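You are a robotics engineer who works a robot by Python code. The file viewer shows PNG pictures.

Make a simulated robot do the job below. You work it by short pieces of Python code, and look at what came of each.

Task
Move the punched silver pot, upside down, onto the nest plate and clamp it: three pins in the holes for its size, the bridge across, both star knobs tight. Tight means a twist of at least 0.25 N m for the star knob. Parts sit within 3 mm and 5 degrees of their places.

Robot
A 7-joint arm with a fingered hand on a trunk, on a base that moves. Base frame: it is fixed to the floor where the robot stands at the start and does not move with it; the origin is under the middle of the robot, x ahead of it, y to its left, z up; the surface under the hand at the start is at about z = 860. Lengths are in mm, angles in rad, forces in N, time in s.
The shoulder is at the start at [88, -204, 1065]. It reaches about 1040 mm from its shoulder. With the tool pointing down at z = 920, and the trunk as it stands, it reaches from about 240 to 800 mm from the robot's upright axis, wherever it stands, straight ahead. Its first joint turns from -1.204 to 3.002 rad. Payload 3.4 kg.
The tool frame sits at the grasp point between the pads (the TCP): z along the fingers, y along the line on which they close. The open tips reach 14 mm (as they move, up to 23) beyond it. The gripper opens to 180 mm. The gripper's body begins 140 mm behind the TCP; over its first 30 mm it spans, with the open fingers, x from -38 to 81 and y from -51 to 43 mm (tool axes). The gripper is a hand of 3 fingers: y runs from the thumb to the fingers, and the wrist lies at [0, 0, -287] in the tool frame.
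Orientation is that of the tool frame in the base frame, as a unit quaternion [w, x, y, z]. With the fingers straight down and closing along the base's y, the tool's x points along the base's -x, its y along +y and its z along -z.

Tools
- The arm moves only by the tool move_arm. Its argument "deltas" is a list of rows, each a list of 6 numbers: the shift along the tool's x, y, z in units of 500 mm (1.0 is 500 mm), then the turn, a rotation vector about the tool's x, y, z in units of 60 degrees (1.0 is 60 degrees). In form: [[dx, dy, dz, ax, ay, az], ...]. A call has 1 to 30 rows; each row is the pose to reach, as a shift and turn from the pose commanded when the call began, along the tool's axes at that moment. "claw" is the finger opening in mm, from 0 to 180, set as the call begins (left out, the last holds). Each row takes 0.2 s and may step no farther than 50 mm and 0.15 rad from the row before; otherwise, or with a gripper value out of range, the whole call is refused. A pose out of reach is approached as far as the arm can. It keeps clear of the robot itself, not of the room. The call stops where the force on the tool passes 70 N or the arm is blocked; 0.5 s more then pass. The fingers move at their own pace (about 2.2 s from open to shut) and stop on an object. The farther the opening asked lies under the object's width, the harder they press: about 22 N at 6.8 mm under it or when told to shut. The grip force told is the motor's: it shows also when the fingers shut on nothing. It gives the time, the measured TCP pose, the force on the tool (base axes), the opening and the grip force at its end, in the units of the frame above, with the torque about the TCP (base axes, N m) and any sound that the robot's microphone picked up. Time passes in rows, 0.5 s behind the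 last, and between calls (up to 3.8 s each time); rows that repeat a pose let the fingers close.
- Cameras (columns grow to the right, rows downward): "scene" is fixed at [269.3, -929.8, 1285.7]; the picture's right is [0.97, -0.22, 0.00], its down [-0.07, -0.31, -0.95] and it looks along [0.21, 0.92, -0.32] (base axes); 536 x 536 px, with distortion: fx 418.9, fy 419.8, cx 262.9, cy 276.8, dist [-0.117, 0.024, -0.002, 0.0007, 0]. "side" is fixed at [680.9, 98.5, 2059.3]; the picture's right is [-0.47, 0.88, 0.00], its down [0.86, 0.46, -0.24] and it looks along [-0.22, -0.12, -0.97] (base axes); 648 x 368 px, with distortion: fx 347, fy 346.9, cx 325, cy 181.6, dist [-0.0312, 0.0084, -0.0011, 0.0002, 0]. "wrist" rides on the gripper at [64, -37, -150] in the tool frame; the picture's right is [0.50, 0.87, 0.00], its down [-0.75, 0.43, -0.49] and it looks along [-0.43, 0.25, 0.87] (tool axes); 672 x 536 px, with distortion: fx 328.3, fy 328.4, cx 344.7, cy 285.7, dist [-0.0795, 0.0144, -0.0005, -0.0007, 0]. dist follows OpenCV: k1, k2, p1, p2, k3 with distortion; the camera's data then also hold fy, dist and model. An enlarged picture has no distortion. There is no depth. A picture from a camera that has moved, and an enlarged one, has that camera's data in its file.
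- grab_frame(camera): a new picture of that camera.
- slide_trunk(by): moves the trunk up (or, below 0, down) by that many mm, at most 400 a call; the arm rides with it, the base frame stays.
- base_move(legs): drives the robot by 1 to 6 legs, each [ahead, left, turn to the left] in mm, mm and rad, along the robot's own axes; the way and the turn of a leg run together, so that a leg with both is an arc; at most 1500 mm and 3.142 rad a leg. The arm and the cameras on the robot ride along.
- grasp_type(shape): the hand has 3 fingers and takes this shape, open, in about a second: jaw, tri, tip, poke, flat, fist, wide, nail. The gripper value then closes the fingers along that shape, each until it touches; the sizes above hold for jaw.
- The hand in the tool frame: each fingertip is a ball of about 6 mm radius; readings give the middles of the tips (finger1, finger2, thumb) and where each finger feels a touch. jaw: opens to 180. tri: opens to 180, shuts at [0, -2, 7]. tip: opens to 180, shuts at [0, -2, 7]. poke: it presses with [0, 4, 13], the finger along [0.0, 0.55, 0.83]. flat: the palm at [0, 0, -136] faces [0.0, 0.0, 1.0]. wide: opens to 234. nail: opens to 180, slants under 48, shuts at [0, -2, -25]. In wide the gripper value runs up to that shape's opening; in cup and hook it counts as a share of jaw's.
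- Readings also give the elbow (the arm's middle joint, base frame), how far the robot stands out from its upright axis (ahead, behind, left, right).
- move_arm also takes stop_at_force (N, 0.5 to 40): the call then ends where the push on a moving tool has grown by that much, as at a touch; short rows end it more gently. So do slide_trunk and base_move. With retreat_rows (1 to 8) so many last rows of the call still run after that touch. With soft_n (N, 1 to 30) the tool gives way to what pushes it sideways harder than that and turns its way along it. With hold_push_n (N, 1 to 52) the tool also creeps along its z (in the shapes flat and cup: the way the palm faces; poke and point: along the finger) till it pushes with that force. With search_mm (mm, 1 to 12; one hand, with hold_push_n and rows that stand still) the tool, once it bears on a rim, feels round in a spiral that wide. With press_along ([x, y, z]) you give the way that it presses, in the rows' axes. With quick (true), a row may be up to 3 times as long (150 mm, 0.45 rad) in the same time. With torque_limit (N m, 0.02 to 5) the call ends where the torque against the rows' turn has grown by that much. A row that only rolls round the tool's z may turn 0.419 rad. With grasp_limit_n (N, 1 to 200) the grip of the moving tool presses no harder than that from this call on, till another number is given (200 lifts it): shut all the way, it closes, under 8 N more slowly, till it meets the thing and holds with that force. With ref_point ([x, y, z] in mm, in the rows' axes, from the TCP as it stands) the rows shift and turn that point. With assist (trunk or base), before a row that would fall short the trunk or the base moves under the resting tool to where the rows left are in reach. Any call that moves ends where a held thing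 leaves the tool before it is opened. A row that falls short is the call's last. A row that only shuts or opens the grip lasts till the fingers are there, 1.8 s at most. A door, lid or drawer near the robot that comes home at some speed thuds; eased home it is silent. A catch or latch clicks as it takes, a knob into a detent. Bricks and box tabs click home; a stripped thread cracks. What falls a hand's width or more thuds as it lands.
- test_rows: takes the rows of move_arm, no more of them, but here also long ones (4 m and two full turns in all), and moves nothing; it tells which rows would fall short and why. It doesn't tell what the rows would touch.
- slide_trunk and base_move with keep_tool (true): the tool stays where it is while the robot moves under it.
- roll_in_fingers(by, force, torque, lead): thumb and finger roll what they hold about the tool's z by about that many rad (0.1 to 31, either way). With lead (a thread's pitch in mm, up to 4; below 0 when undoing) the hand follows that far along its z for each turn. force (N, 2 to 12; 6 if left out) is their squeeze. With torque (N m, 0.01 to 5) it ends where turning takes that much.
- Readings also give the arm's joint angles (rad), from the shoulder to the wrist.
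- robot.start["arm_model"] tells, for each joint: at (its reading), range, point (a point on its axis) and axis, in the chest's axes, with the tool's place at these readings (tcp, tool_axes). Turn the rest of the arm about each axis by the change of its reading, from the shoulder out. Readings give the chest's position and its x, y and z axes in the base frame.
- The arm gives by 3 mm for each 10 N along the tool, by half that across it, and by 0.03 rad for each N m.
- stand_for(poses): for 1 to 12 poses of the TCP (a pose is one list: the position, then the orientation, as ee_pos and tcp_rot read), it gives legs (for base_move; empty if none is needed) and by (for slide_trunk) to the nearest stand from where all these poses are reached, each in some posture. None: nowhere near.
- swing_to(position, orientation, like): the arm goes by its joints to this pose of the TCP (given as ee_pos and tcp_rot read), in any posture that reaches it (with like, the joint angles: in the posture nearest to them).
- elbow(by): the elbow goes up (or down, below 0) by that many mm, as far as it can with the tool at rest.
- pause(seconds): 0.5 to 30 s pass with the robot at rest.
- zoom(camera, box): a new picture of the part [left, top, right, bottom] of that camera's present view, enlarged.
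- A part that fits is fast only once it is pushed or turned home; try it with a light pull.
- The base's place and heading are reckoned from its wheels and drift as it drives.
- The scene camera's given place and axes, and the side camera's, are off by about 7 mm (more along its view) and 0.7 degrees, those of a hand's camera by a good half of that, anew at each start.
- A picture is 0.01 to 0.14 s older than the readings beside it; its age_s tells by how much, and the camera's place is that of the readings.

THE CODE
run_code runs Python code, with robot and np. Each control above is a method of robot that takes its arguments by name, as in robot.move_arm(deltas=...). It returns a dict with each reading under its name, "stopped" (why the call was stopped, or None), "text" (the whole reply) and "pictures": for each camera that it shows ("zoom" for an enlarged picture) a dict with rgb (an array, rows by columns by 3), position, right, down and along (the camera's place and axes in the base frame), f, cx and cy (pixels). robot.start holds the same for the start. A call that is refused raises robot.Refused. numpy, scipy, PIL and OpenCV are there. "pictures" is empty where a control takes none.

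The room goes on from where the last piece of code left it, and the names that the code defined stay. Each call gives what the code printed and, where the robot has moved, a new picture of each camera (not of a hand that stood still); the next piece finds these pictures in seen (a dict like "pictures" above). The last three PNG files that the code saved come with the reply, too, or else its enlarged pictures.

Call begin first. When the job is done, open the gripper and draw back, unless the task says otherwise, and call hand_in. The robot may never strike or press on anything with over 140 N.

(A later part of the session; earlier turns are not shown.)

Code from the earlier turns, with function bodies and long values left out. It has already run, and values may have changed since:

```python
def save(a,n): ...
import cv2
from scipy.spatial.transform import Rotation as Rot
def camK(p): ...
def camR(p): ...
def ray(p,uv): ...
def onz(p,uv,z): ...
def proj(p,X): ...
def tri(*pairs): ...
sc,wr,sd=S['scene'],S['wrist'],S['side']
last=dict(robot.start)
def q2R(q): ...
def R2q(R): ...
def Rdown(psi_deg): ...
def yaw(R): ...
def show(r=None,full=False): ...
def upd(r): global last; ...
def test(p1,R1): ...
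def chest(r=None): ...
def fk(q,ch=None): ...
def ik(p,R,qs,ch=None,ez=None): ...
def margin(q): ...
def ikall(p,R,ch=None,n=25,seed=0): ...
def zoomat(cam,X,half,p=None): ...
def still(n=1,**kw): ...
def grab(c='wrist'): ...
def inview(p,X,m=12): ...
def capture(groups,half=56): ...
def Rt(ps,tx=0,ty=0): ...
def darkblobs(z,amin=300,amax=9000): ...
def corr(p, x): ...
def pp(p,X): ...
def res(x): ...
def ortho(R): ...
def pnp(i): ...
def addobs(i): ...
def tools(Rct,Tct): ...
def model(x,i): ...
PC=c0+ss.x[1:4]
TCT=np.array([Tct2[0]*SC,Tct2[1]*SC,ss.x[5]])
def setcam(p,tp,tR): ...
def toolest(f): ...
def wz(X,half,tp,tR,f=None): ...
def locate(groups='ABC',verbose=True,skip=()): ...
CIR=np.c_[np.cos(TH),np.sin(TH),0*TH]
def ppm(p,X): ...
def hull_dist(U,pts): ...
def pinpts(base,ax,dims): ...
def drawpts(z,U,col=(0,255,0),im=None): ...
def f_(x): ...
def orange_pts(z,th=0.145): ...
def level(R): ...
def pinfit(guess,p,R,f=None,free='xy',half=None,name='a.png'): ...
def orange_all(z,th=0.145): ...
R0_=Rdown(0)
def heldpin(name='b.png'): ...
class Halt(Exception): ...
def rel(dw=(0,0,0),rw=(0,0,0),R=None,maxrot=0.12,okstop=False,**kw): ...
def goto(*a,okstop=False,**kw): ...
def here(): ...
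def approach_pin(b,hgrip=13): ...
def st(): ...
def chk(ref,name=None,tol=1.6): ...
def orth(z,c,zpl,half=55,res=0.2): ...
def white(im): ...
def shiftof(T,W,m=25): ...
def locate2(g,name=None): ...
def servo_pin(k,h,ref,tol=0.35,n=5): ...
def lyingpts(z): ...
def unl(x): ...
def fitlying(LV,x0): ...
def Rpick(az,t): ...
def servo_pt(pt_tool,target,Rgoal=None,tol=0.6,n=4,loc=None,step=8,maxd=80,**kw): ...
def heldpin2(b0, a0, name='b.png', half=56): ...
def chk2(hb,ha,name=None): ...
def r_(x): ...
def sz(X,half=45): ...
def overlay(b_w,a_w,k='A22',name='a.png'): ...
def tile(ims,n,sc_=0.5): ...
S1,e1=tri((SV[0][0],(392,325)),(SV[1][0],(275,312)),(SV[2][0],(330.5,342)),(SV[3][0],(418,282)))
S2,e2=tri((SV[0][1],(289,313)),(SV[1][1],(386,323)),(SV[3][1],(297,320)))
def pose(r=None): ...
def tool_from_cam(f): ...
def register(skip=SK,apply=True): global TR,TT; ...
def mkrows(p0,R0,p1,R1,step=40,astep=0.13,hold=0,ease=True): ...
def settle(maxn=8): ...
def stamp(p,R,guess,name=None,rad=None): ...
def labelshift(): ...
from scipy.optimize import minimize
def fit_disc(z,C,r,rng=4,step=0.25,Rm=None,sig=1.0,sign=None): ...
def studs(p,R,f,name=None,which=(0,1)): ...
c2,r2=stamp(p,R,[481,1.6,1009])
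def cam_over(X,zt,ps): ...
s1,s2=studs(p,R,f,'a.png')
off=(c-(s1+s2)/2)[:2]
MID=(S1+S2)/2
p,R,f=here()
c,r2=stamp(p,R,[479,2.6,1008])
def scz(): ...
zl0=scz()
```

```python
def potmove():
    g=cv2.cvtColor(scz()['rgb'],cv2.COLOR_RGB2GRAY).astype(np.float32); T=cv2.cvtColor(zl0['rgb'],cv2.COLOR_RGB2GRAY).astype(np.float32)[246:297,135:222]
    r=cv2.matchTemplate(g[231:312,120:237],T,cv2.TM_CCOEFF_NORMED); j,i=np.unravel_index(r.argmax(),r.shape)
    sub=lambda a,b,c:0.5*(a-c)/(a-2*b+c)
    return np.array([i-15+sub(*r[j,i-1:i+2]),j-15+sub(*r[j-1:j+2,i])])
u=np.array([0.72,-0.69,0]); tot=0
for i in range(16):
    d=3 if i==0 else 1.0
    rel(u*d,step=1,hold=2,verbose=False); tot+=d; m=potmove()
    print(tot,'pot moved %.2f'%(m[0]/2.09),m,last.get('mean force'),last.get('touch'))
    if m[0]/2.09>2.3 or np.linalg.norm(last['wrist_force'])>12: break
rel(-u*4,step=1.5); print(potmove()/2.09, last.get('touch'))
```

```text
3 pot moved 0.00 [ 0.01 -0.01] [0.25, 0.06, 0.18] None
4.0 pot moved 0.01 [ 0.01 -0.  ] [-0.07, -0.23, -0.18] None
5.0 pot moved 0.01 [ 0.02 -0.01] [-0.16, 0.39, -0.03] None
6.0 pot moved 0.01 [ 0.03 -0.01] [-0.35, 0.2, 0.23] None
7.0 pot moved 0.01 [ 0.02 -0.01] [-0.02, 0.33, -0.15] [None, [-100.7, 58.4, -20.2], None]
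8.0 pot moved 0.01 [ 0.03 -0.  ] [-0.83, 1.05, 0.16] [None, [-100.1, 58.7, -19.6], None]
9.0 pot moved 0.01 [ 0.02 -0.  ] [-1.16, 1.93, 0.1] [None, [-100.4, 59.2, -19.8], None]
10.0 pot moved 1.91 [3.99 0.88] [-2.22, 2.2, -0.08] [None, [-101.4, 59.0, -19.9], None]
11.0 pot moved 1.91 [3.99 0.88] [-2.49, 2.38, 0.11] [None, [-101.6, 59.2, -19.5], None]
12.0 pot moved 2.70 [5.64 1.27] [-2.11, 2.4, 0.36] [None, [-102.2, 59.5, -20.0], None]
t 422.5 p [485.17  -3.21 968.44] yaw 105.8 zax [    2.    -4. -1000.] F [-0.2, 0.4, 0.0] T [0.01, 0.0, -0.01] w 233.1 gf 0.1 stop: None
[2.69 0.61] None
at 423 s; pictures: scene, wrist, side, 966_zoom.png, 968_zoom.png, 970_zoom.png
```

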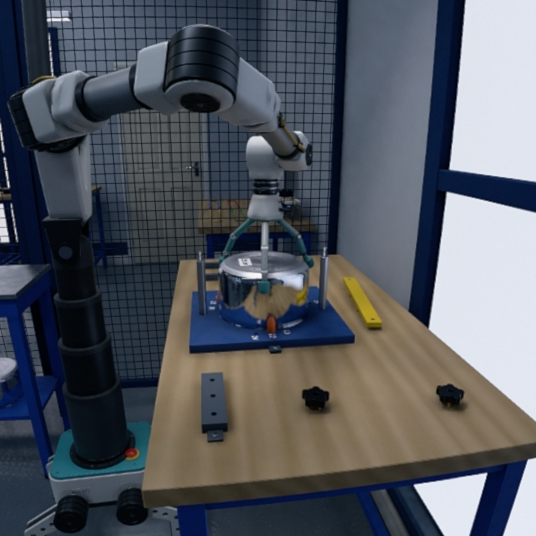

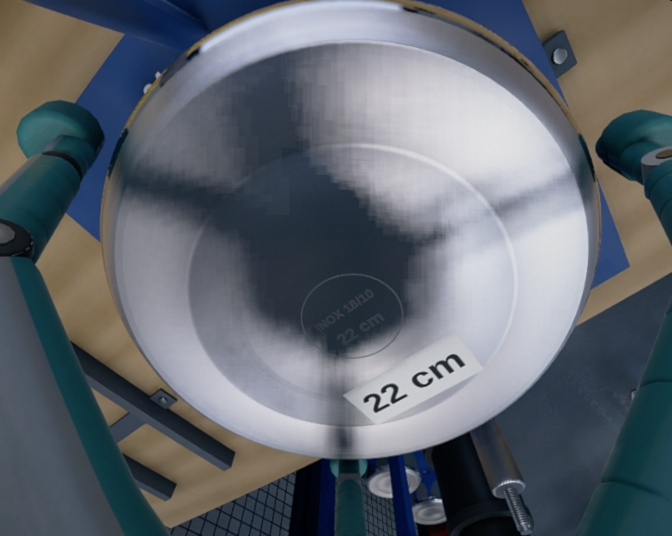

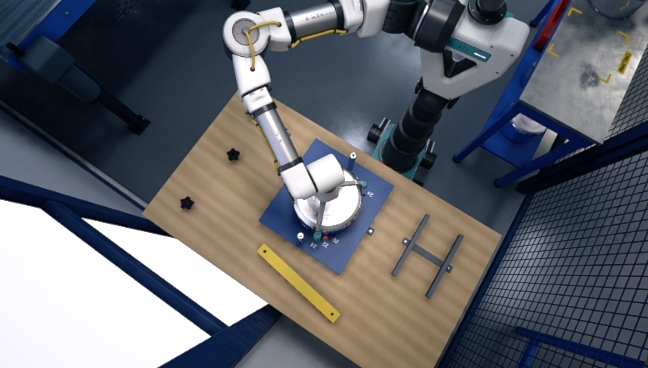

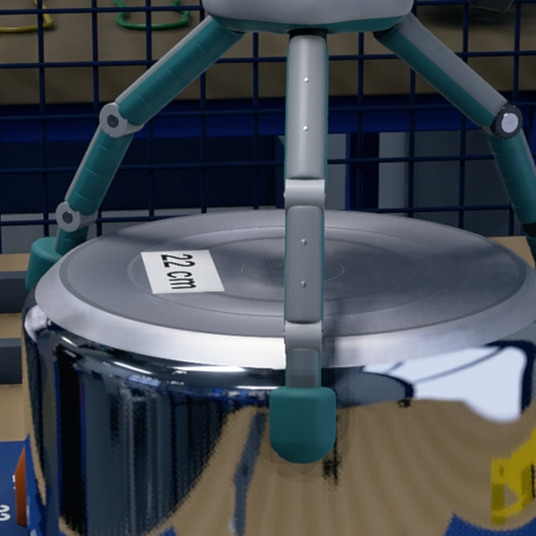

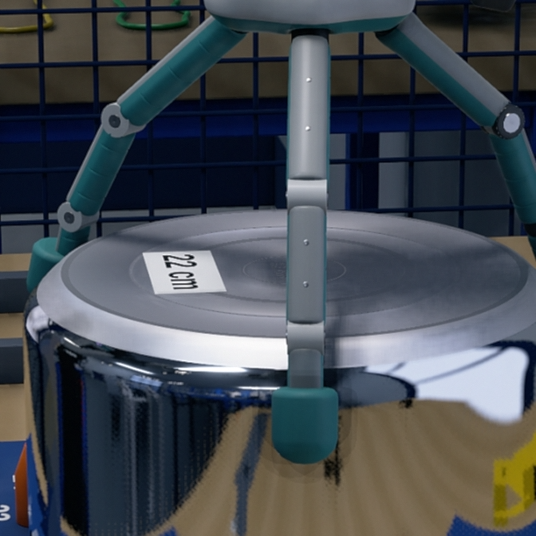

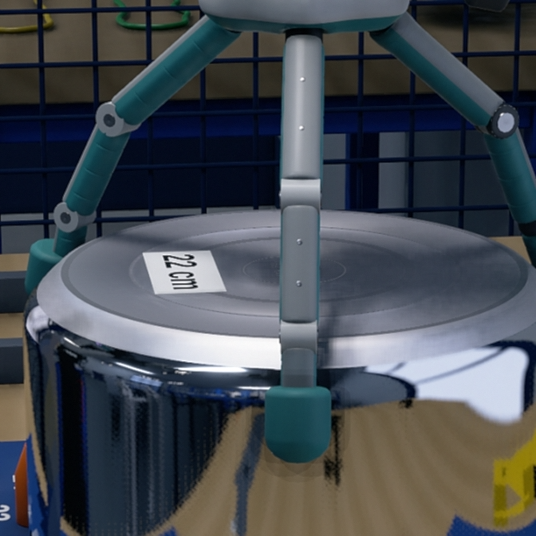

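```python
rel(-u*4,step=1.5); rel([0,0,40],step=5,hold=0,stop_at_force=5); rel([0,0,85],step=15)
upd(robot.grasp_type(shape='jaw'))
goto(*cam_over(PC,1110,55),step=20,claw=20); settle()
p,R,f=here(); c,r2=stamp(p,R,[481,1.6,1008]); s1,s2=studs(p,R,f); print('pot rel. to stud middle',c-(s1+s2)/2)
goto((600,40,1100),Rdown(0),step=20,claw=180); settle(); print(last['joint angles'])
p,R,f=here(); fc=setcam(f,p,R)
z=zoomat('side',[740,60,880],70,sd); print([onz(z,uv,880) for uv in []])
zb=robot.zoom(camera='side',box=[240,230,360,335])['pictures']['zoom']
BH=[onz(zb,uv,880) for uv in [(200,74),(437,296)]]; print(BH,np.linalg.norm(BH[0]-BH[1]))
BV=[[wz(h,56,p,R,f) for h in BH]]
save(np.hstack([z['rgb'] for z in BV[0]]),'a.png')
```

```text
t 423.6 p [482.36  -1.22 968.44] yaw 105.8 zax [    2.    -4. -1000.] F [-0.5, 0.2, 0.3] T [0.02, -0.03, 0.01] w 233.7 gf 0.1 stop: None
t 425.9 p [ 481.86   -0.42 1008.14] yaw 105.8 zax [    2.    -4. -1000.] F [-0.3, -1.0, -0.2] T [-0.01, 0.0, -0.02] w 233.7 gf 0.0 stop: None
t 428.2 p [ 483.56   -0.62 1093.24] yaw 106.0 zax [   -4.     1. -1000.] F [-0.1, -1.0, -0.1] T [-0.02, 0.02, -0.02] w 233.7 gf 0.2 stop: None
t 432.1 p [ 482.88   73.88 1111.34] yaw 55.2 zax [    4.     0. -1000.] F [-0.3, 0.0, 0.4] T [-0.02, 0.0, -0.02] w 20.1 gf 0.1 stop: None
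stamp [ 480.3     0.86 1008.  ] r 20.55 score -21.5
 stud 1 [-0.17 -0.89  0.  ] score 17.7
 stud 2 [-0.41 -0.69  0.  ] score 11.6
pot rel. to stud middle [ -0.41   0.02 -30.78]
t 436.2 p [ 597.96   40.15 1098.34] yaw 0.4 zax [   -6.     4. -1000.] F [-0.3, 0.1, 0.1] T [-0.04, 0.02, -0.01] w 180.0 gf 0.0 stop: None
[1.993, 0.532, -2.121, 1.389, -1.148, 1.335, 2.271]
[]
[array([ 724.83, -107.58,  880.  ]), array([794.37, 184.79, 880.  ])] 300.52004418261123
at 437 s; pictures: scene, wrist, side, a.png
```

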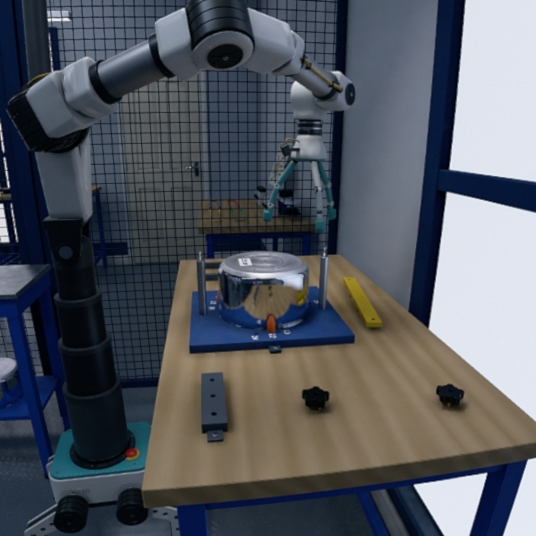

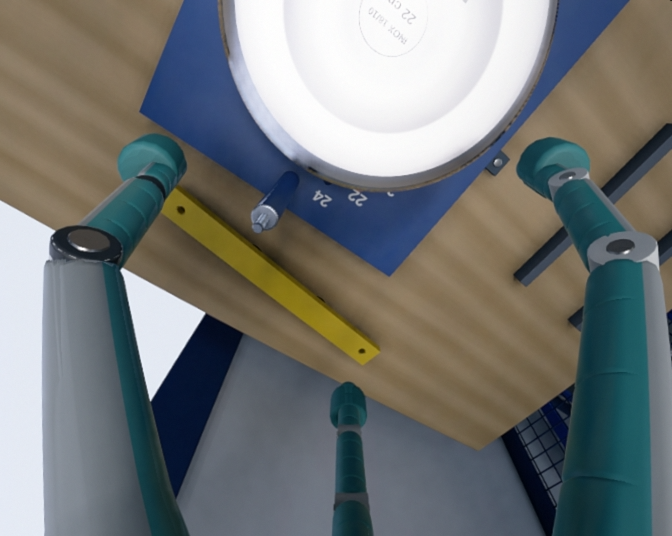

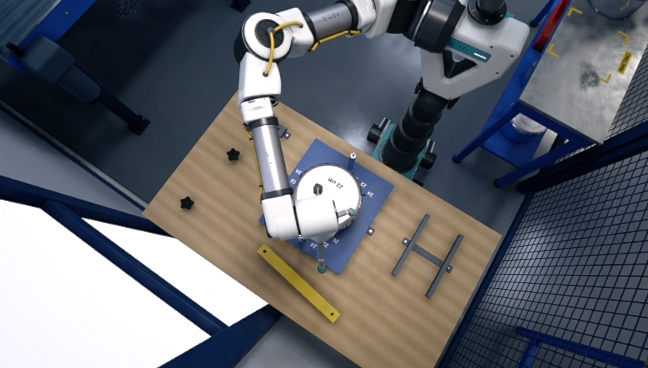

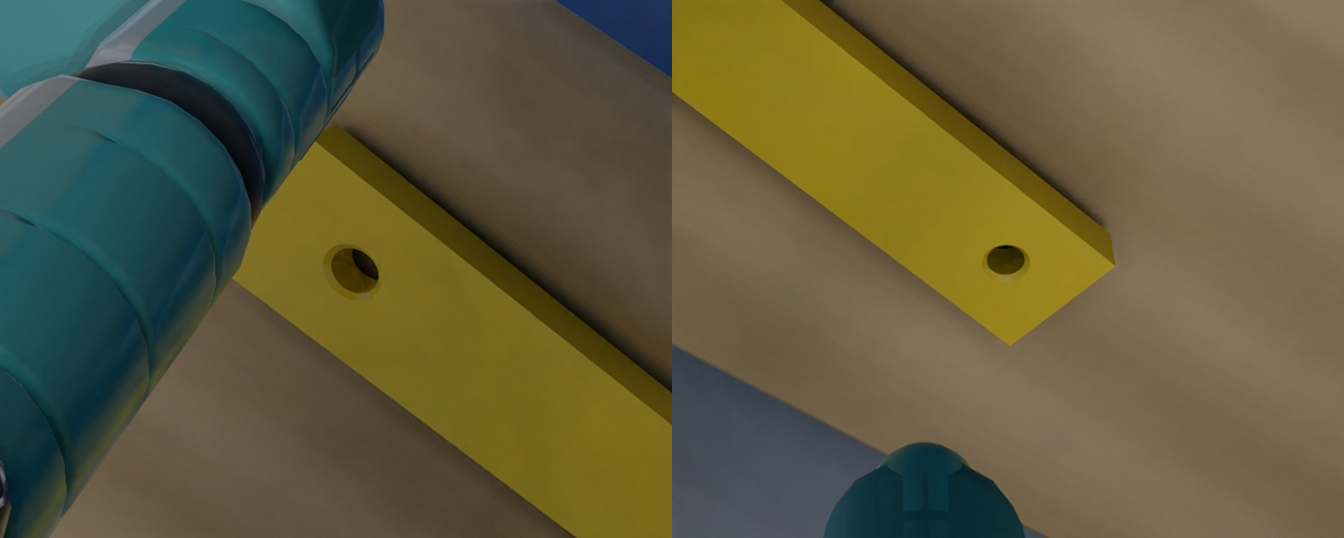

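```python
goto((600,40,1100),Rdown(76.6),step=20,astep=0.12)
r=upd(robot.slide_trunk(by=-130,keep_tool=True)); show(); settle(); print(last['joint angles'],last['elbow'],last['chest position'])
BC=(BH[0]+BH[1])/2
for P,ps in [((BC[0],BC[1],880),76.6),((BC[0],BC[1],1080),76.6),((481,0,1080),175),((481,0,1030),175),((481,0,1030),-5)]:
    print(P,ps,*ik(np.array(P),Rdown(ps),np.array(last['joint angles']))); test(P,Rdown(ps))
```

```text
t 441.5 p [ 600.17   39.16 1101.14] yaw 76.2 zax [    7.    -2. -1000.] F [0.7, -1.4, 0.5] T [0.0, 0.0, -0.04] w 180.0 gf 0.0 stop: None
t 444.3 p [ 600.47   38.86 1101.54] yaw 76.2 zax [    7.     1. -1000.] F [1.1, -0.2, 0.1] T [-0.02, -0.03, -0.03] w 180.0 gf 0.1 stop: None
[2.162, 0.553, -1.934, 1.342, -1.134, 1.606, 0.956] [350.8, -213.6, 1365.1] [33.7, 157.2, 1203.0]
(np.float64(759.6018338727313), np.float64(38.60596098807683), 880) 76.6 [ 1.7   0.21 -2.02  0.56 -1.17  1.41  0.53] 0.0 [ 433.  -98. 1213.]
every row is in reach
fingertips at the last pose, as now bent (base frame): [[692.0, -36.0, 873.0], [731.0, 126.0, 872.0], [852.0, 11.0, 873.0]]
(np.float64(759.6018338727313), np.float64(38.60596098807683), 1080) 76.6 [ 1.93  0.12 -2.01  0.34 -1.1   1.72  0.42] 0.0 [ 423.  -62. 1300.]
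every row is in reach
fingertips at the last pose, as now bent (base frame): [[692.0, -35.0, 1073.0], [732.0, 127.0, 1072.0], [852.0, 12.0, 1073.0]]
(481, 0, 1080) 175 [ 2.11  0.83 -1.76  1.8  -1.23  1.66 -0.54] 0.0 [ 304. -307. 1324.]
every row is in reach
fingertips at the last pose, as now bent (base frame): [[558.0, -59.0, 1073.0], [392.0, -44.0, 1073.0], [488.0, 92.0, 1073.0]]
(481, 0, 1030) 175 [ 2.06  0.85 -1.82  1.84 -1.28  1.57 -0.52] 0.0 [ 307. -312. 1309.]
every row is in reach
fingertips at the last pose, as now bent (base frame): [[558.0, -59.0, 1023.0], [392.0, -44.0, 1023.0], [488.0, 92.0, 1023.0]]
(481, 0, 1030) -5 [ 2.33  0.78 -2.18  1.86 -1.14  1.38  2.54] 0.0 [ 288. -295. 1373.]
every row is in reach
fingertips at the last pose, as now bent (base frame): [[401.0, 52.0, 1022.0], [568.0, 37.0, 1022.0], [471.0, -99.0, 1024.0]]
at 445 s; pictures: scene, wrist, side
```

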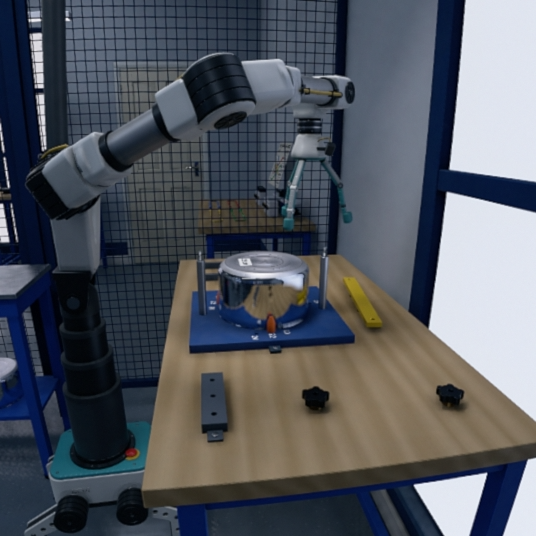

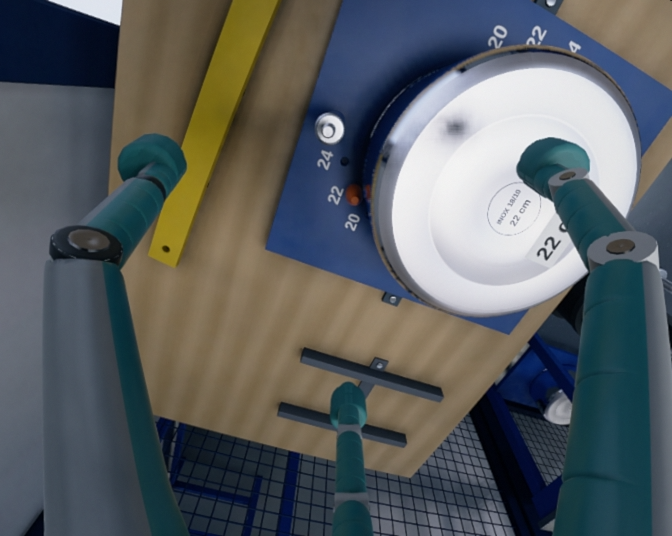

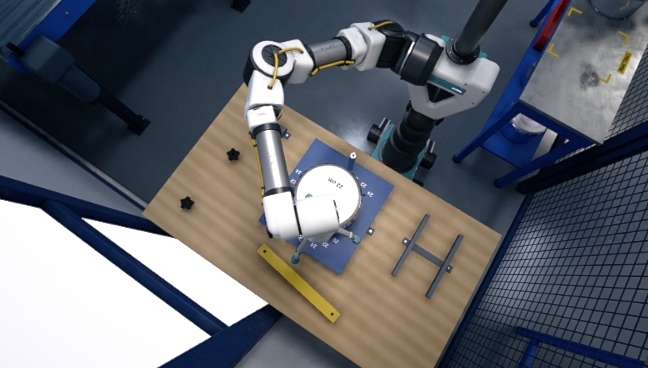

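```python
goto((735,40,1075),Rdown(136.6),step=20,astep=0.1,claw=110); settle()
p,R,f=here(); BV.append([wz(h,56,p,R,f) for h in BH])
goto((750,60,1000),Rdown(76.6),step=15,astep=0.1); settle()
p,R,f=here(); BV.append([None,wz(BH[1],70,p,R,f)])
save(tile([BV[1][0]['rgb'],BV[1][1]['rgb'],BV[2][1]['rgb'],cv2.copyMakeBorder(sz(BH[0])['rgb'],0,2,0,136,0)],2,1),'a.png')
```

```text
t 449.2 p [ 734.07   39.67 1074.74] yaw 136.6 zax [    0.    -4. -1000.] F [-0.2, -0.2, 0.4] T [-0.02, -0.02, 0.01] w 108.5 gf 0.1 stop: None
t 454.2 p [749.52  60.81 999.84] yaw 76.6 zax [   -5.     3. -1000.] F [-0.1, -0.2, 0.5] T [-0.02, -0.01, -0.03] w 108.5 gf 0.0 stop: None
at 455 s; pictures: scene, wrist, side, a.png
```

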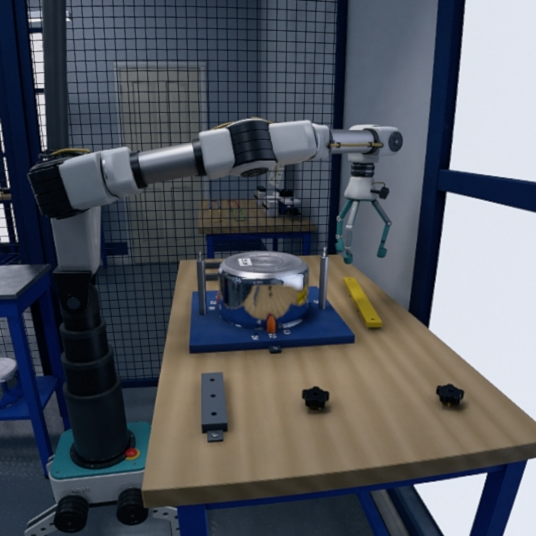

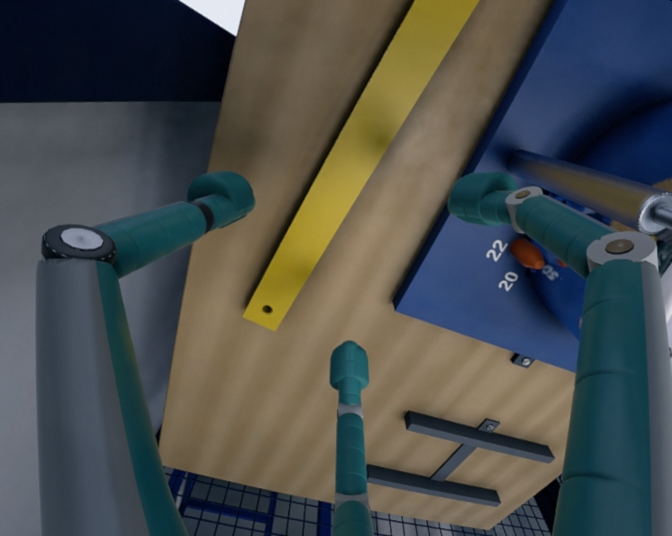

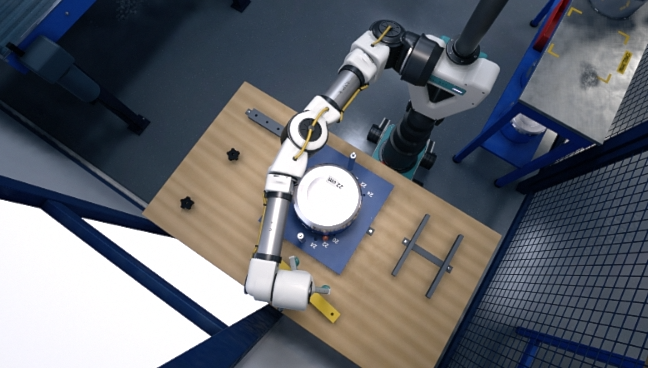

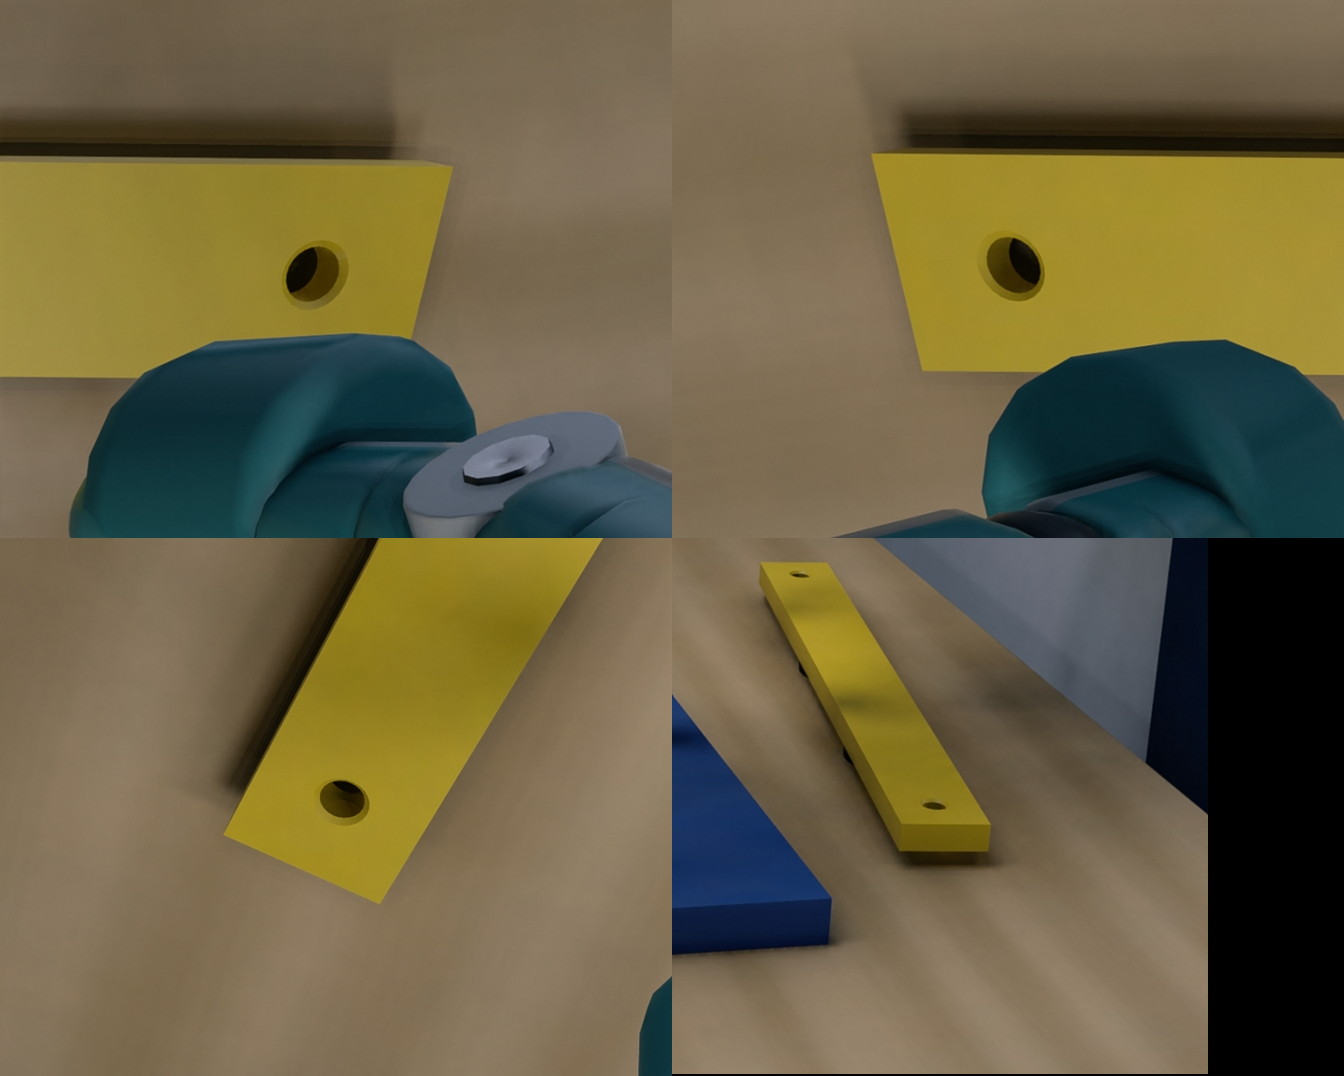

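```python
zsb=sz(BH[0])
h0,e0=tri((BV[0][0],(352,272)),(BV[1][0],(315.5,275))); h1,e1=tri((BV[0][1],(333.5,261)),(BV[1][1],(339.5,266)),(BV[2][1],(344.5,263)))
print(h0,e0,h1,e1,np.linalg.norm(h0-h1))
for zt in (875,876,877,878):
    a_=onz(BV[1][0],(315.5,275),zt); b_=onz(BV[1][1],(339.5,266),zt); print(zt,a_,b_,np.linalg.norm(a_-b_))
zt=876.5
ca,cb=onz(BV[2][1],(223,296),zt),onz(BV[2][1],(380,366),zt); print(ca,cb,np.linalg.norm(ca-cb),np.linalg.norm((ca+cb)/2-onz(BV[2][1],(344.5,263),zt)))
print('hole dia',np.linalg.norm(onz(BV[1][1],(343,238),zt-1)-onz(BV[1][1],(345,294),zt-1)),'chamfer',np.linalg.norm(onz(BV[1][1],(338,230),zt)-onz(BV[1][1],(342,301),zt)))
t_=onz(zsb,(273,286),zt); print(t_,ppm(zsb,np.array([t_-[0,0,k] for k in (0,10,12,16)])))
```

```text
[ 724.9  -107.11  877.18] [0.3, 0.3] [795.19 185.84 877.09] [0.5, 1.0, 1.1] 301.26598069648105
875 [ 724.38 -107.66  875.  ] [796.06 187.3  875.  ] 303.5452178441778
876 [ 724.61 -107.27  876.  ] [796.09 186.84 876.  ] 302.6730828653542
877 [ 724.84 -106.88  877.  ] [796.11 186.38 877.  ] 301.8009478865307
878 [ 725.07 -106.49  878.  ] [796.14 185.92 878.  ] 300.92881290770725
[817.35 202.02 876.5 ] [781.82 210.75 876.5 ] 36.58752765121811 20.855086541839388
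hole dia 9.572766393729365 chamfer 12.055021172084796
[ 722.47 -121.01  876.5 ] [[273.   286.  ]
 [270.96 308.37]
 [270.56 312.83]
 [269.75 321.73]]
at 455 s; pictures: 1016_zoom.png
```

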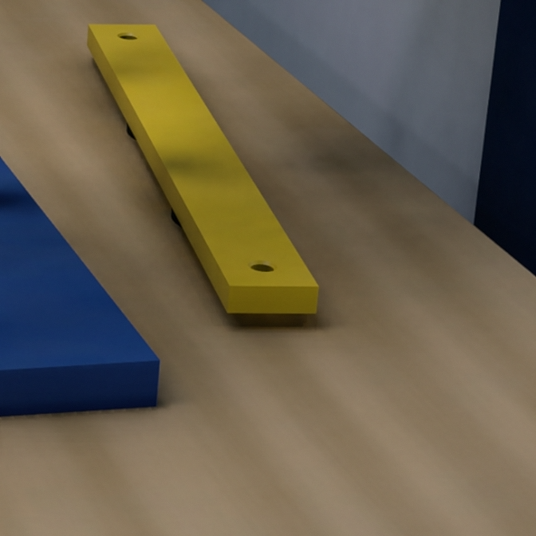

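```python
BT=878.0
bh=[np.array([725.0,-106.7,BT]),np.array([795.6,185.7,BT])]; BC=(bh[0]+bh[1])/2; bang=np.degrees(np.arctan2(*(bh[1]-bh[0])[1::-1])); print(BC,bang)
Rb=Rdown(bang); P=BC-Rb@np.array([0,-7.5,0])
goto((P[0],P[1],915),Rb,step=12,claw=80); settle()
def bhole(p,R,f,guess,name=None,Rm=None,rng=4):
    fc=setcam(f,p,R); d=camR(fc)[2]@(guess-fc['position']); z=wz(guess,max(56,328*25/d),p,R,f)
    c,s_=fit_disc(z,guess-(np.eye(3) if Rm is None else Rm)@[0,0,1.2],4.75,rng=rng,sign=-1,Rm=Rm)
    if name: save(drawpts(z,ppm(z,CIR@(np.eye(3) if Rm is None else Rm).T*4.75+c)[::3]),name)
    return c+(np.eye(3) if Rm is None else Rm)@[0,0,1.2],s_
p,R,f=here(); h,s_=bhole(p,R,f,bh[1],'a.png'); print(h,s_,p)
P2=P+(h-bh[1])
rel([P2[0]-p[0],P2[1]-p[1],879-p[2]],Rot.from_matrix(Rb@R.T).as_rotvec(),R,step=4,stop_at_force=4); settle()
p,R,f=here(); h,s_=bhole(p,R,f,h,'b.png'); print(h,s_,p,R.T@(h-p)); st()
save(sz(BC)['rgb'],'c.png')
```

```text
[760.3  39.5 878. ] 76.42573474411968
t 458.1 p [754.57  39.02 913.64] yaw 76.6 zax [    0.     0. -1000.] F [0.3, -0.4, -0.4] T [0.0, -0.02, 0.03] w 79.9 gf 0.1 stop: None
[795.89 184.77 878.  ] 12.722987174987793 [754.36  38.6  914.43]
t 461.8 p [753.06  40.72 878.54] yaw 76.1 zax [   -2.    -1. -1000.] F [0.0, -0.4, 0.1] T [0.01, -0.02, 0.0] w 79.9 gf 0.2 stop: None
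[795.49 186.92 878.  ] 11.613541603088379 [752.86  42.07 878.85] [-150.85   -6.55    0.74]
79.9 0.0 [[40.7, 23.0, 6.9], [-40.5, 24.0, 7.2], [-0.4, -46.0, 6.6]] None
at 463 s; pictures: scene, wrist, side, a.png, b.png, c.png
```

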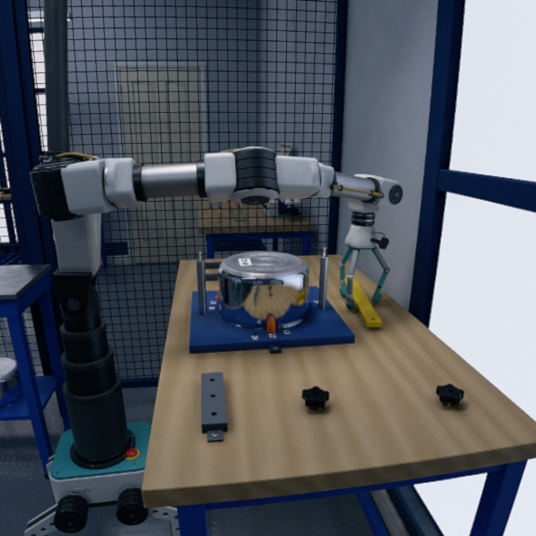

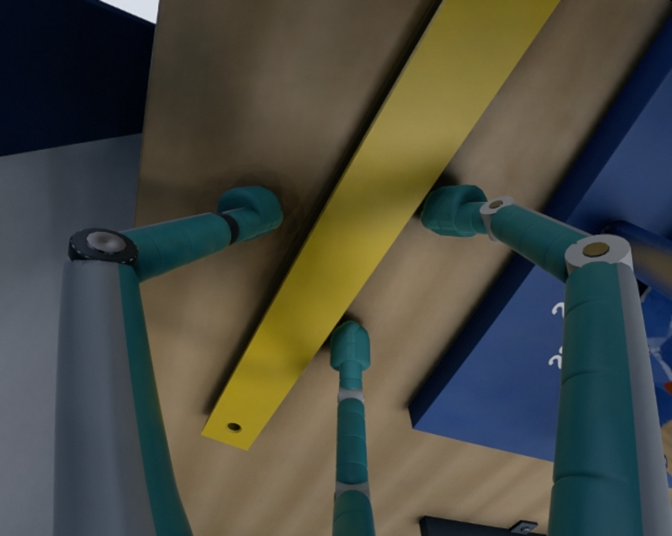

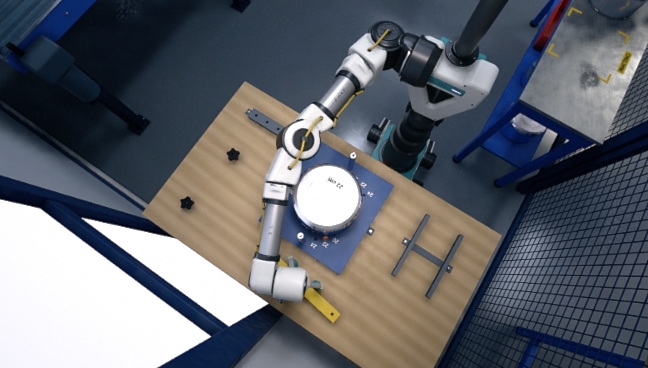

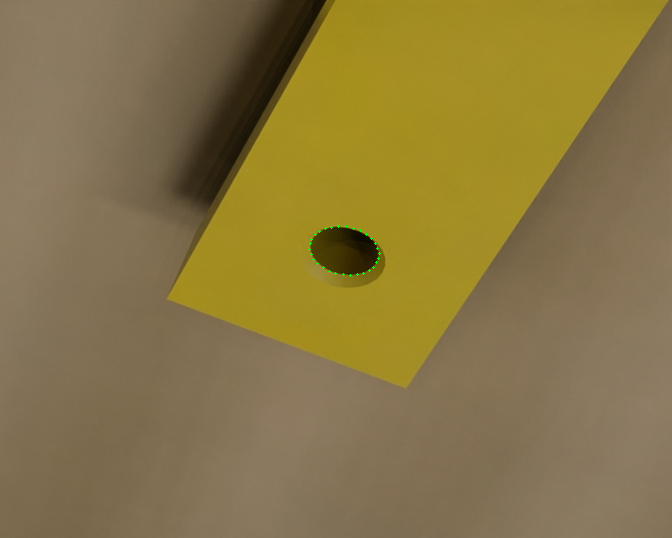

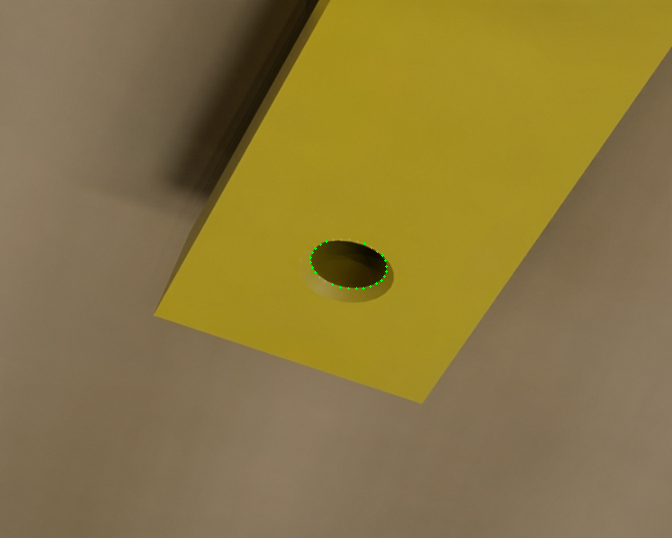

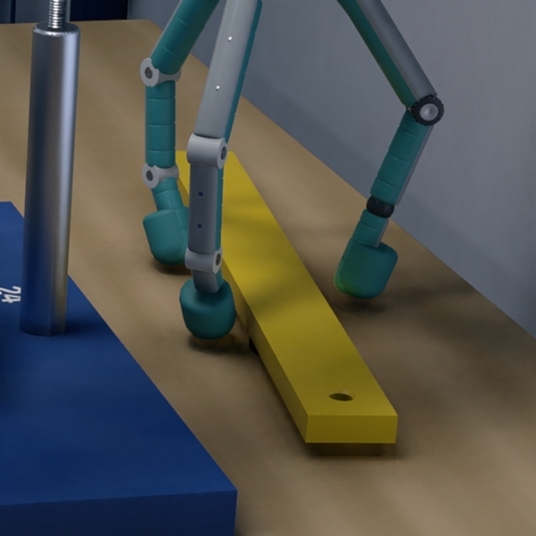

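```python
rel([0,0,-1.0],hold=1,verbose=False)
still(2,claw=58); still(6,claw=0,grasp_limit_n=14); show(); st()
def heldbar(name=None,g=None):
    g=np.array([-150.5,-7,0.]) if g is None else g
    h,s_=bhole(np.zeros(3),R0_,grab(),R0_@g,name); h=R0_.T@h; print(' bar hole in tool',h,'score %.1f'%s_); return h
hA=heldbar()
rel([0,0,7],step=1.5,hold=4); print(last.get('mean force')); st(); heldbar()
upd(robot.pause(seconds=3)); st(); heldbar('a.png')
save(sz(BC)['rgb'],'c.png')
```

```text
t 466.8 p [753.76  41.62 878.14] yaw 76.2 zax [   -2.    -1. -1000.] F [-1.0, 0.6, -0.1] T [0.01, -0.01, -0.01] w 44.5 gf 13.7 stop: None
44.5 13.7 [[20.7, 15.1, 5.4], [-15.7, 13.6, 6.6], [-0.3, -28.9, 7.4]] [[20.7, 11.4, 4.7], [-15.6, 10.2, 6.5], [0.1, -26.1, 6.7]]
 bar hole in tool [-149.29   -8.78    0.  ] score 11.3
t 468.7 p [753.56  41.22 883.94] yaw 76.1 zax [   -3.     0. -1000.] F [0.7, -0.8, -3.8] T [0.02, 0.01, 0.03] w 41.4 gf 13.9 stop: None
[-0.15, -0.08, -3.91]
41.4 13.9 [[17.2, 9.5, 4.3], [-10.3, 10.2, 5.9], [0.2, -33.2, 6.6]] [[16.8, 5.9, 5.1], [-11.2, 7.0, 4.5], [-0.3, -30.3, 7.8]]
 bar hole in tool [-152.06   -8.71    0.  ] score 12.1
43.0 14.0 [[17.2, 9.5, 4.3], [-10.3, 10.2, 5.9], [0.2, -33.2, 6.6]] [[17.1, 5.9, 4.1], [-11.2, 7.0, 4.8], [-0.2, -29.9, 7.2]]
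 bar hole in tool [-151.58   -7.57    0.  ] score 12.3
at 472 s; pictures: scene, wrist, side, a.png, c.png
```

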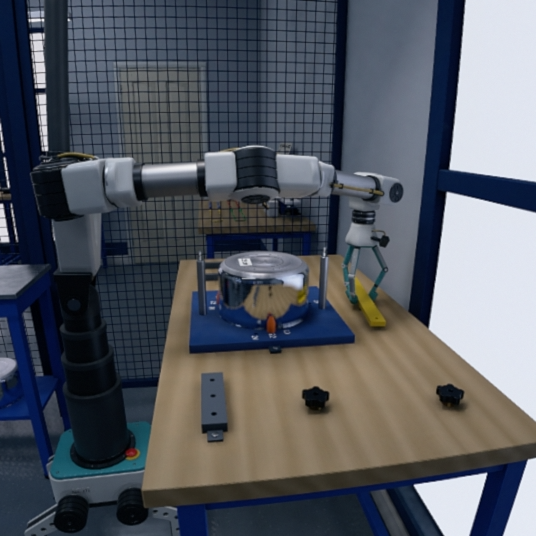

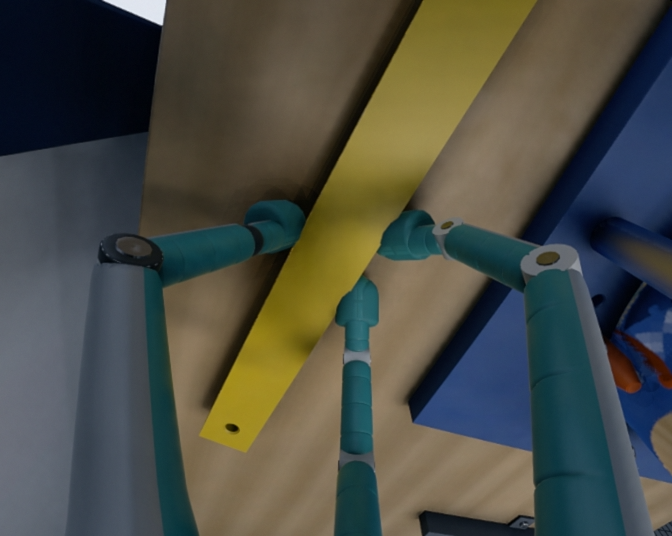

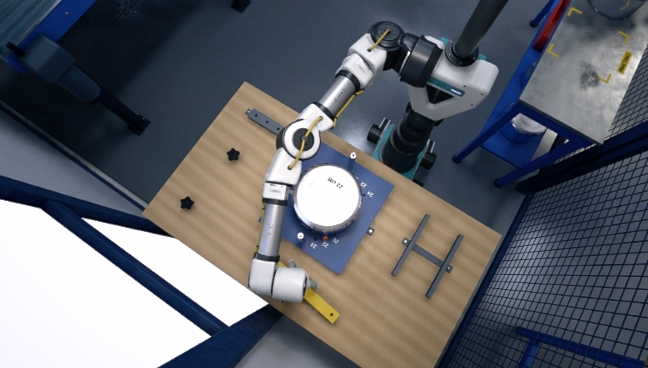

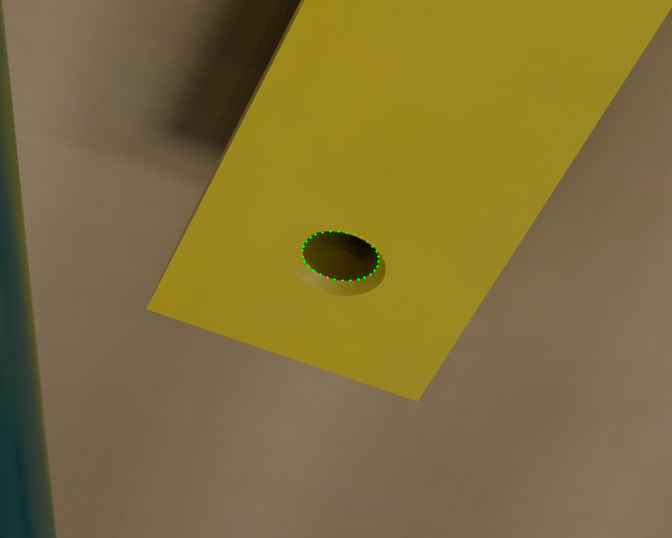

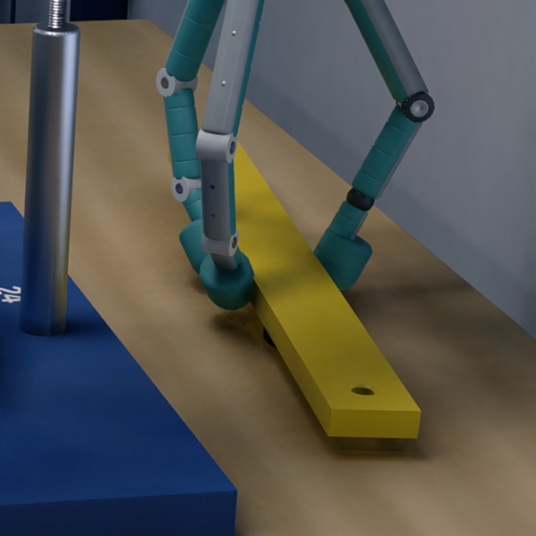

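```python
for d in ([0,0,10],[8,35,0],[-8,-35,0],[-20,5,0],[20,-5,0]):
    rel(d,step=12,hold=2,verbose=False); st(); hA=heldbar(g=np.array([-151.5,-7.5,0]))
save(sz(BC)['rgb'],'c.png')
```

```text
43.0 13.9 [[17.2, 9.5, 4.3], [-10.3, 10.2, 5.9], [0.2, -33.2, 6.6]] [[17.0, 6.3, 4.1], [-11.3, 6.6, 5.3], [0.5, -29.9, 7.4]]
 bar hole in tool [-151.63   -7.52    0.  ] score 11.7
43.0 14.0 [[17.2, 9.5, 4.3], [-10.3, 10.2, 5.9], [0.2, -33.2, 6.6]] [[17.2, 5.6, 4.6], [-10.2, 7.0, 5.1], [-0.1, -29.0, 7.4]]
 bar hole in tool [-151.59   -7.5     0.  ] score 12.3
43.0 13.0 [[17.2, 9.5, 4.3], [-10.3, 10.2, 5.9], [0.2, -33.2, 6.6]] [[17.4, 5.6, 5.0], [-10.7, 6.4, 5.0], [0.6, -29.7, 6.6]]
 bar hole in tool [-151.63   -7.44    0.  ] score 11.8
43.1 13.3 [[17.2, 9.5, 4.3], [-10.3, 10.2, 5.9], [0.2, -33.2, 6.6]] [[16.9, 6.2, 4.7], [-11.5, 6.7, 5.2], [0.3, -29.9, 8.4]]
 bar hole in tool [-151.57   -7.34    0.  ] score 11.7
43.1 14.6 [[17.2, 9.5, 4.3], [-10.3, 10.2, 5.9], [0.2, -33.2, 6.6]] [[16.8, 5.5, 5.8], [-10.0, 7.2, 4.7], [0.0, -30.0, 6.9]]
 bar hole in tool [-151.66   -7.28    0.  ] score 11.8
at 479 s; pictures: scene, wrist, side, c.png
```

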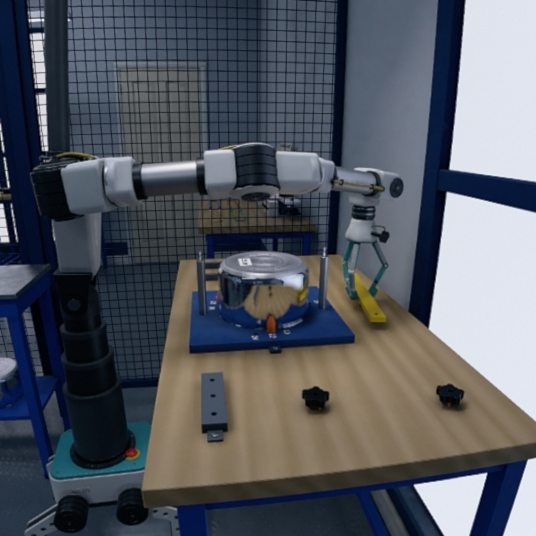

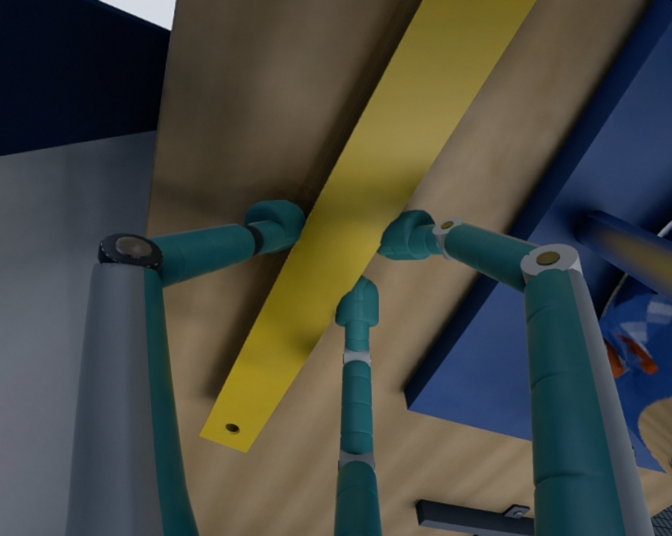

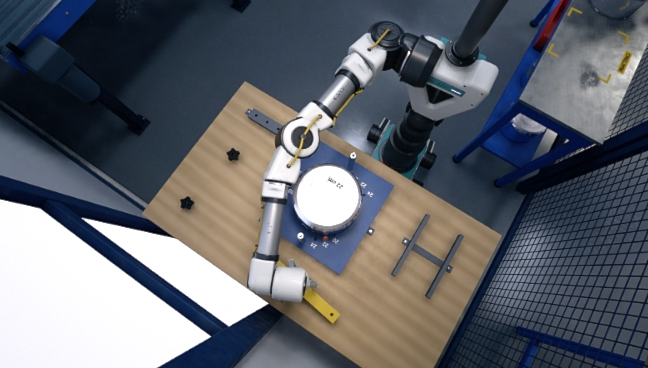

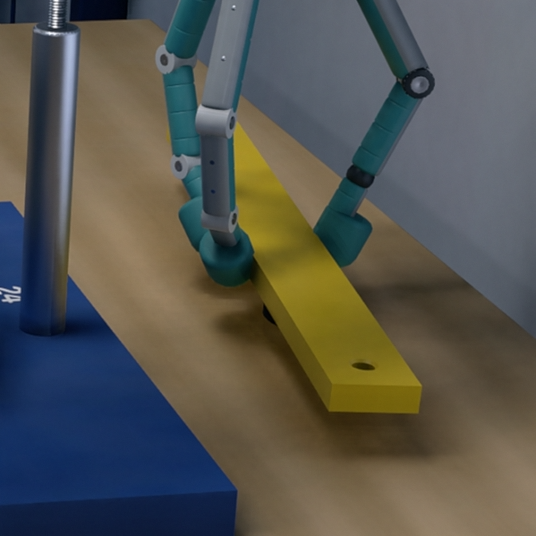

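```python
def chkbar(name=None):
    global hA
    h=heldbar(name,g=hA)
    if np.linalg.norm(h-hA)>3.5 or last['gripper_width']<35: raise Halt('bar moved')
    hA=h
goto((742,42,990),Rb,step=14); chkbar()
goto((730,42,1078),Rb,step=14); chkbar(); st()
goto((610,22,1076),Rdown(120),step=14,astep=0.07); chkbar()
goto((482,-8,1074),Rdown(173.5),step=14,astep=0.07); chkbar('a.png'); st(); settle()
save(sz([481,0,1040],90)['rgb'],'b.png')
save(zoomat('side',[481,0,1050],65,sd)['rgb'],'c.png')
```

```text
t 481.2 p [741.95  44.09 990.44] yaw 76.2 zax [    4.    -2. -1000.] F [-0.1, 0.4, -4.0] T [0.03, 0.05, -0.02] w 43.1 gf 14.1 stop: None
 bar hole in tool [-151.82   -7.21    0.  ] score 12.7
t 483.6 p [ 729.76   41.66 1078.04] yaw 76.6 zax [   -1.    -6. -1000.] F [0.6, 0.1, -4.8] T [0.03, 0.02, 0.0] w 41.8 gf 13.8 stop: None
 bar hole in tool [-151.45   -7.58    0.  ] score 13.2
41.8 13.8 [[17.2, 9.5, 4.3], [-11.0, 10.0, 6.0], [0.2, -33.2, 6.6]] [[16.5, 7.1, 5.2], [-11.4, 7.4, 6.2], [0.3, -30.3, 7.2]]
t 488.0 p [ 609.41   21.28 1076.54] yaw 119.6 zax [   -2.     1. -1000.] F [0.7, 0.5, -3.6] T [-0.03, 0.04, 0.0] w 41.9 gf 13.7 stop: None
 bar hole in tool [-151.25   -7.52    0.  ] score 15.0
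t 492.7 p [ 482.98   -9.22 1072.94] yaw 173.7 zax [    4.    -0. -1000.] F [0.6, -0.4, -3.6] T [-0.09, 0.01, 0.0] w 41.9 gf 13.7 stop: None
 bar hole in tool [-151.03   -7.53    0.  ] score 15.8
41.9 13.7 [[17.2, 10.0, 6.3], [-11.0, 10.0, 6.0], [0.2, -33.2, 6.6]] [[16.9, 5.8, 6.2], [-10.7, 7.4, 5.2], [0.0, -29.6, 6.4]]
at 494 s; pictures: scene, wrist, side, a.png, b.png, c.png
```

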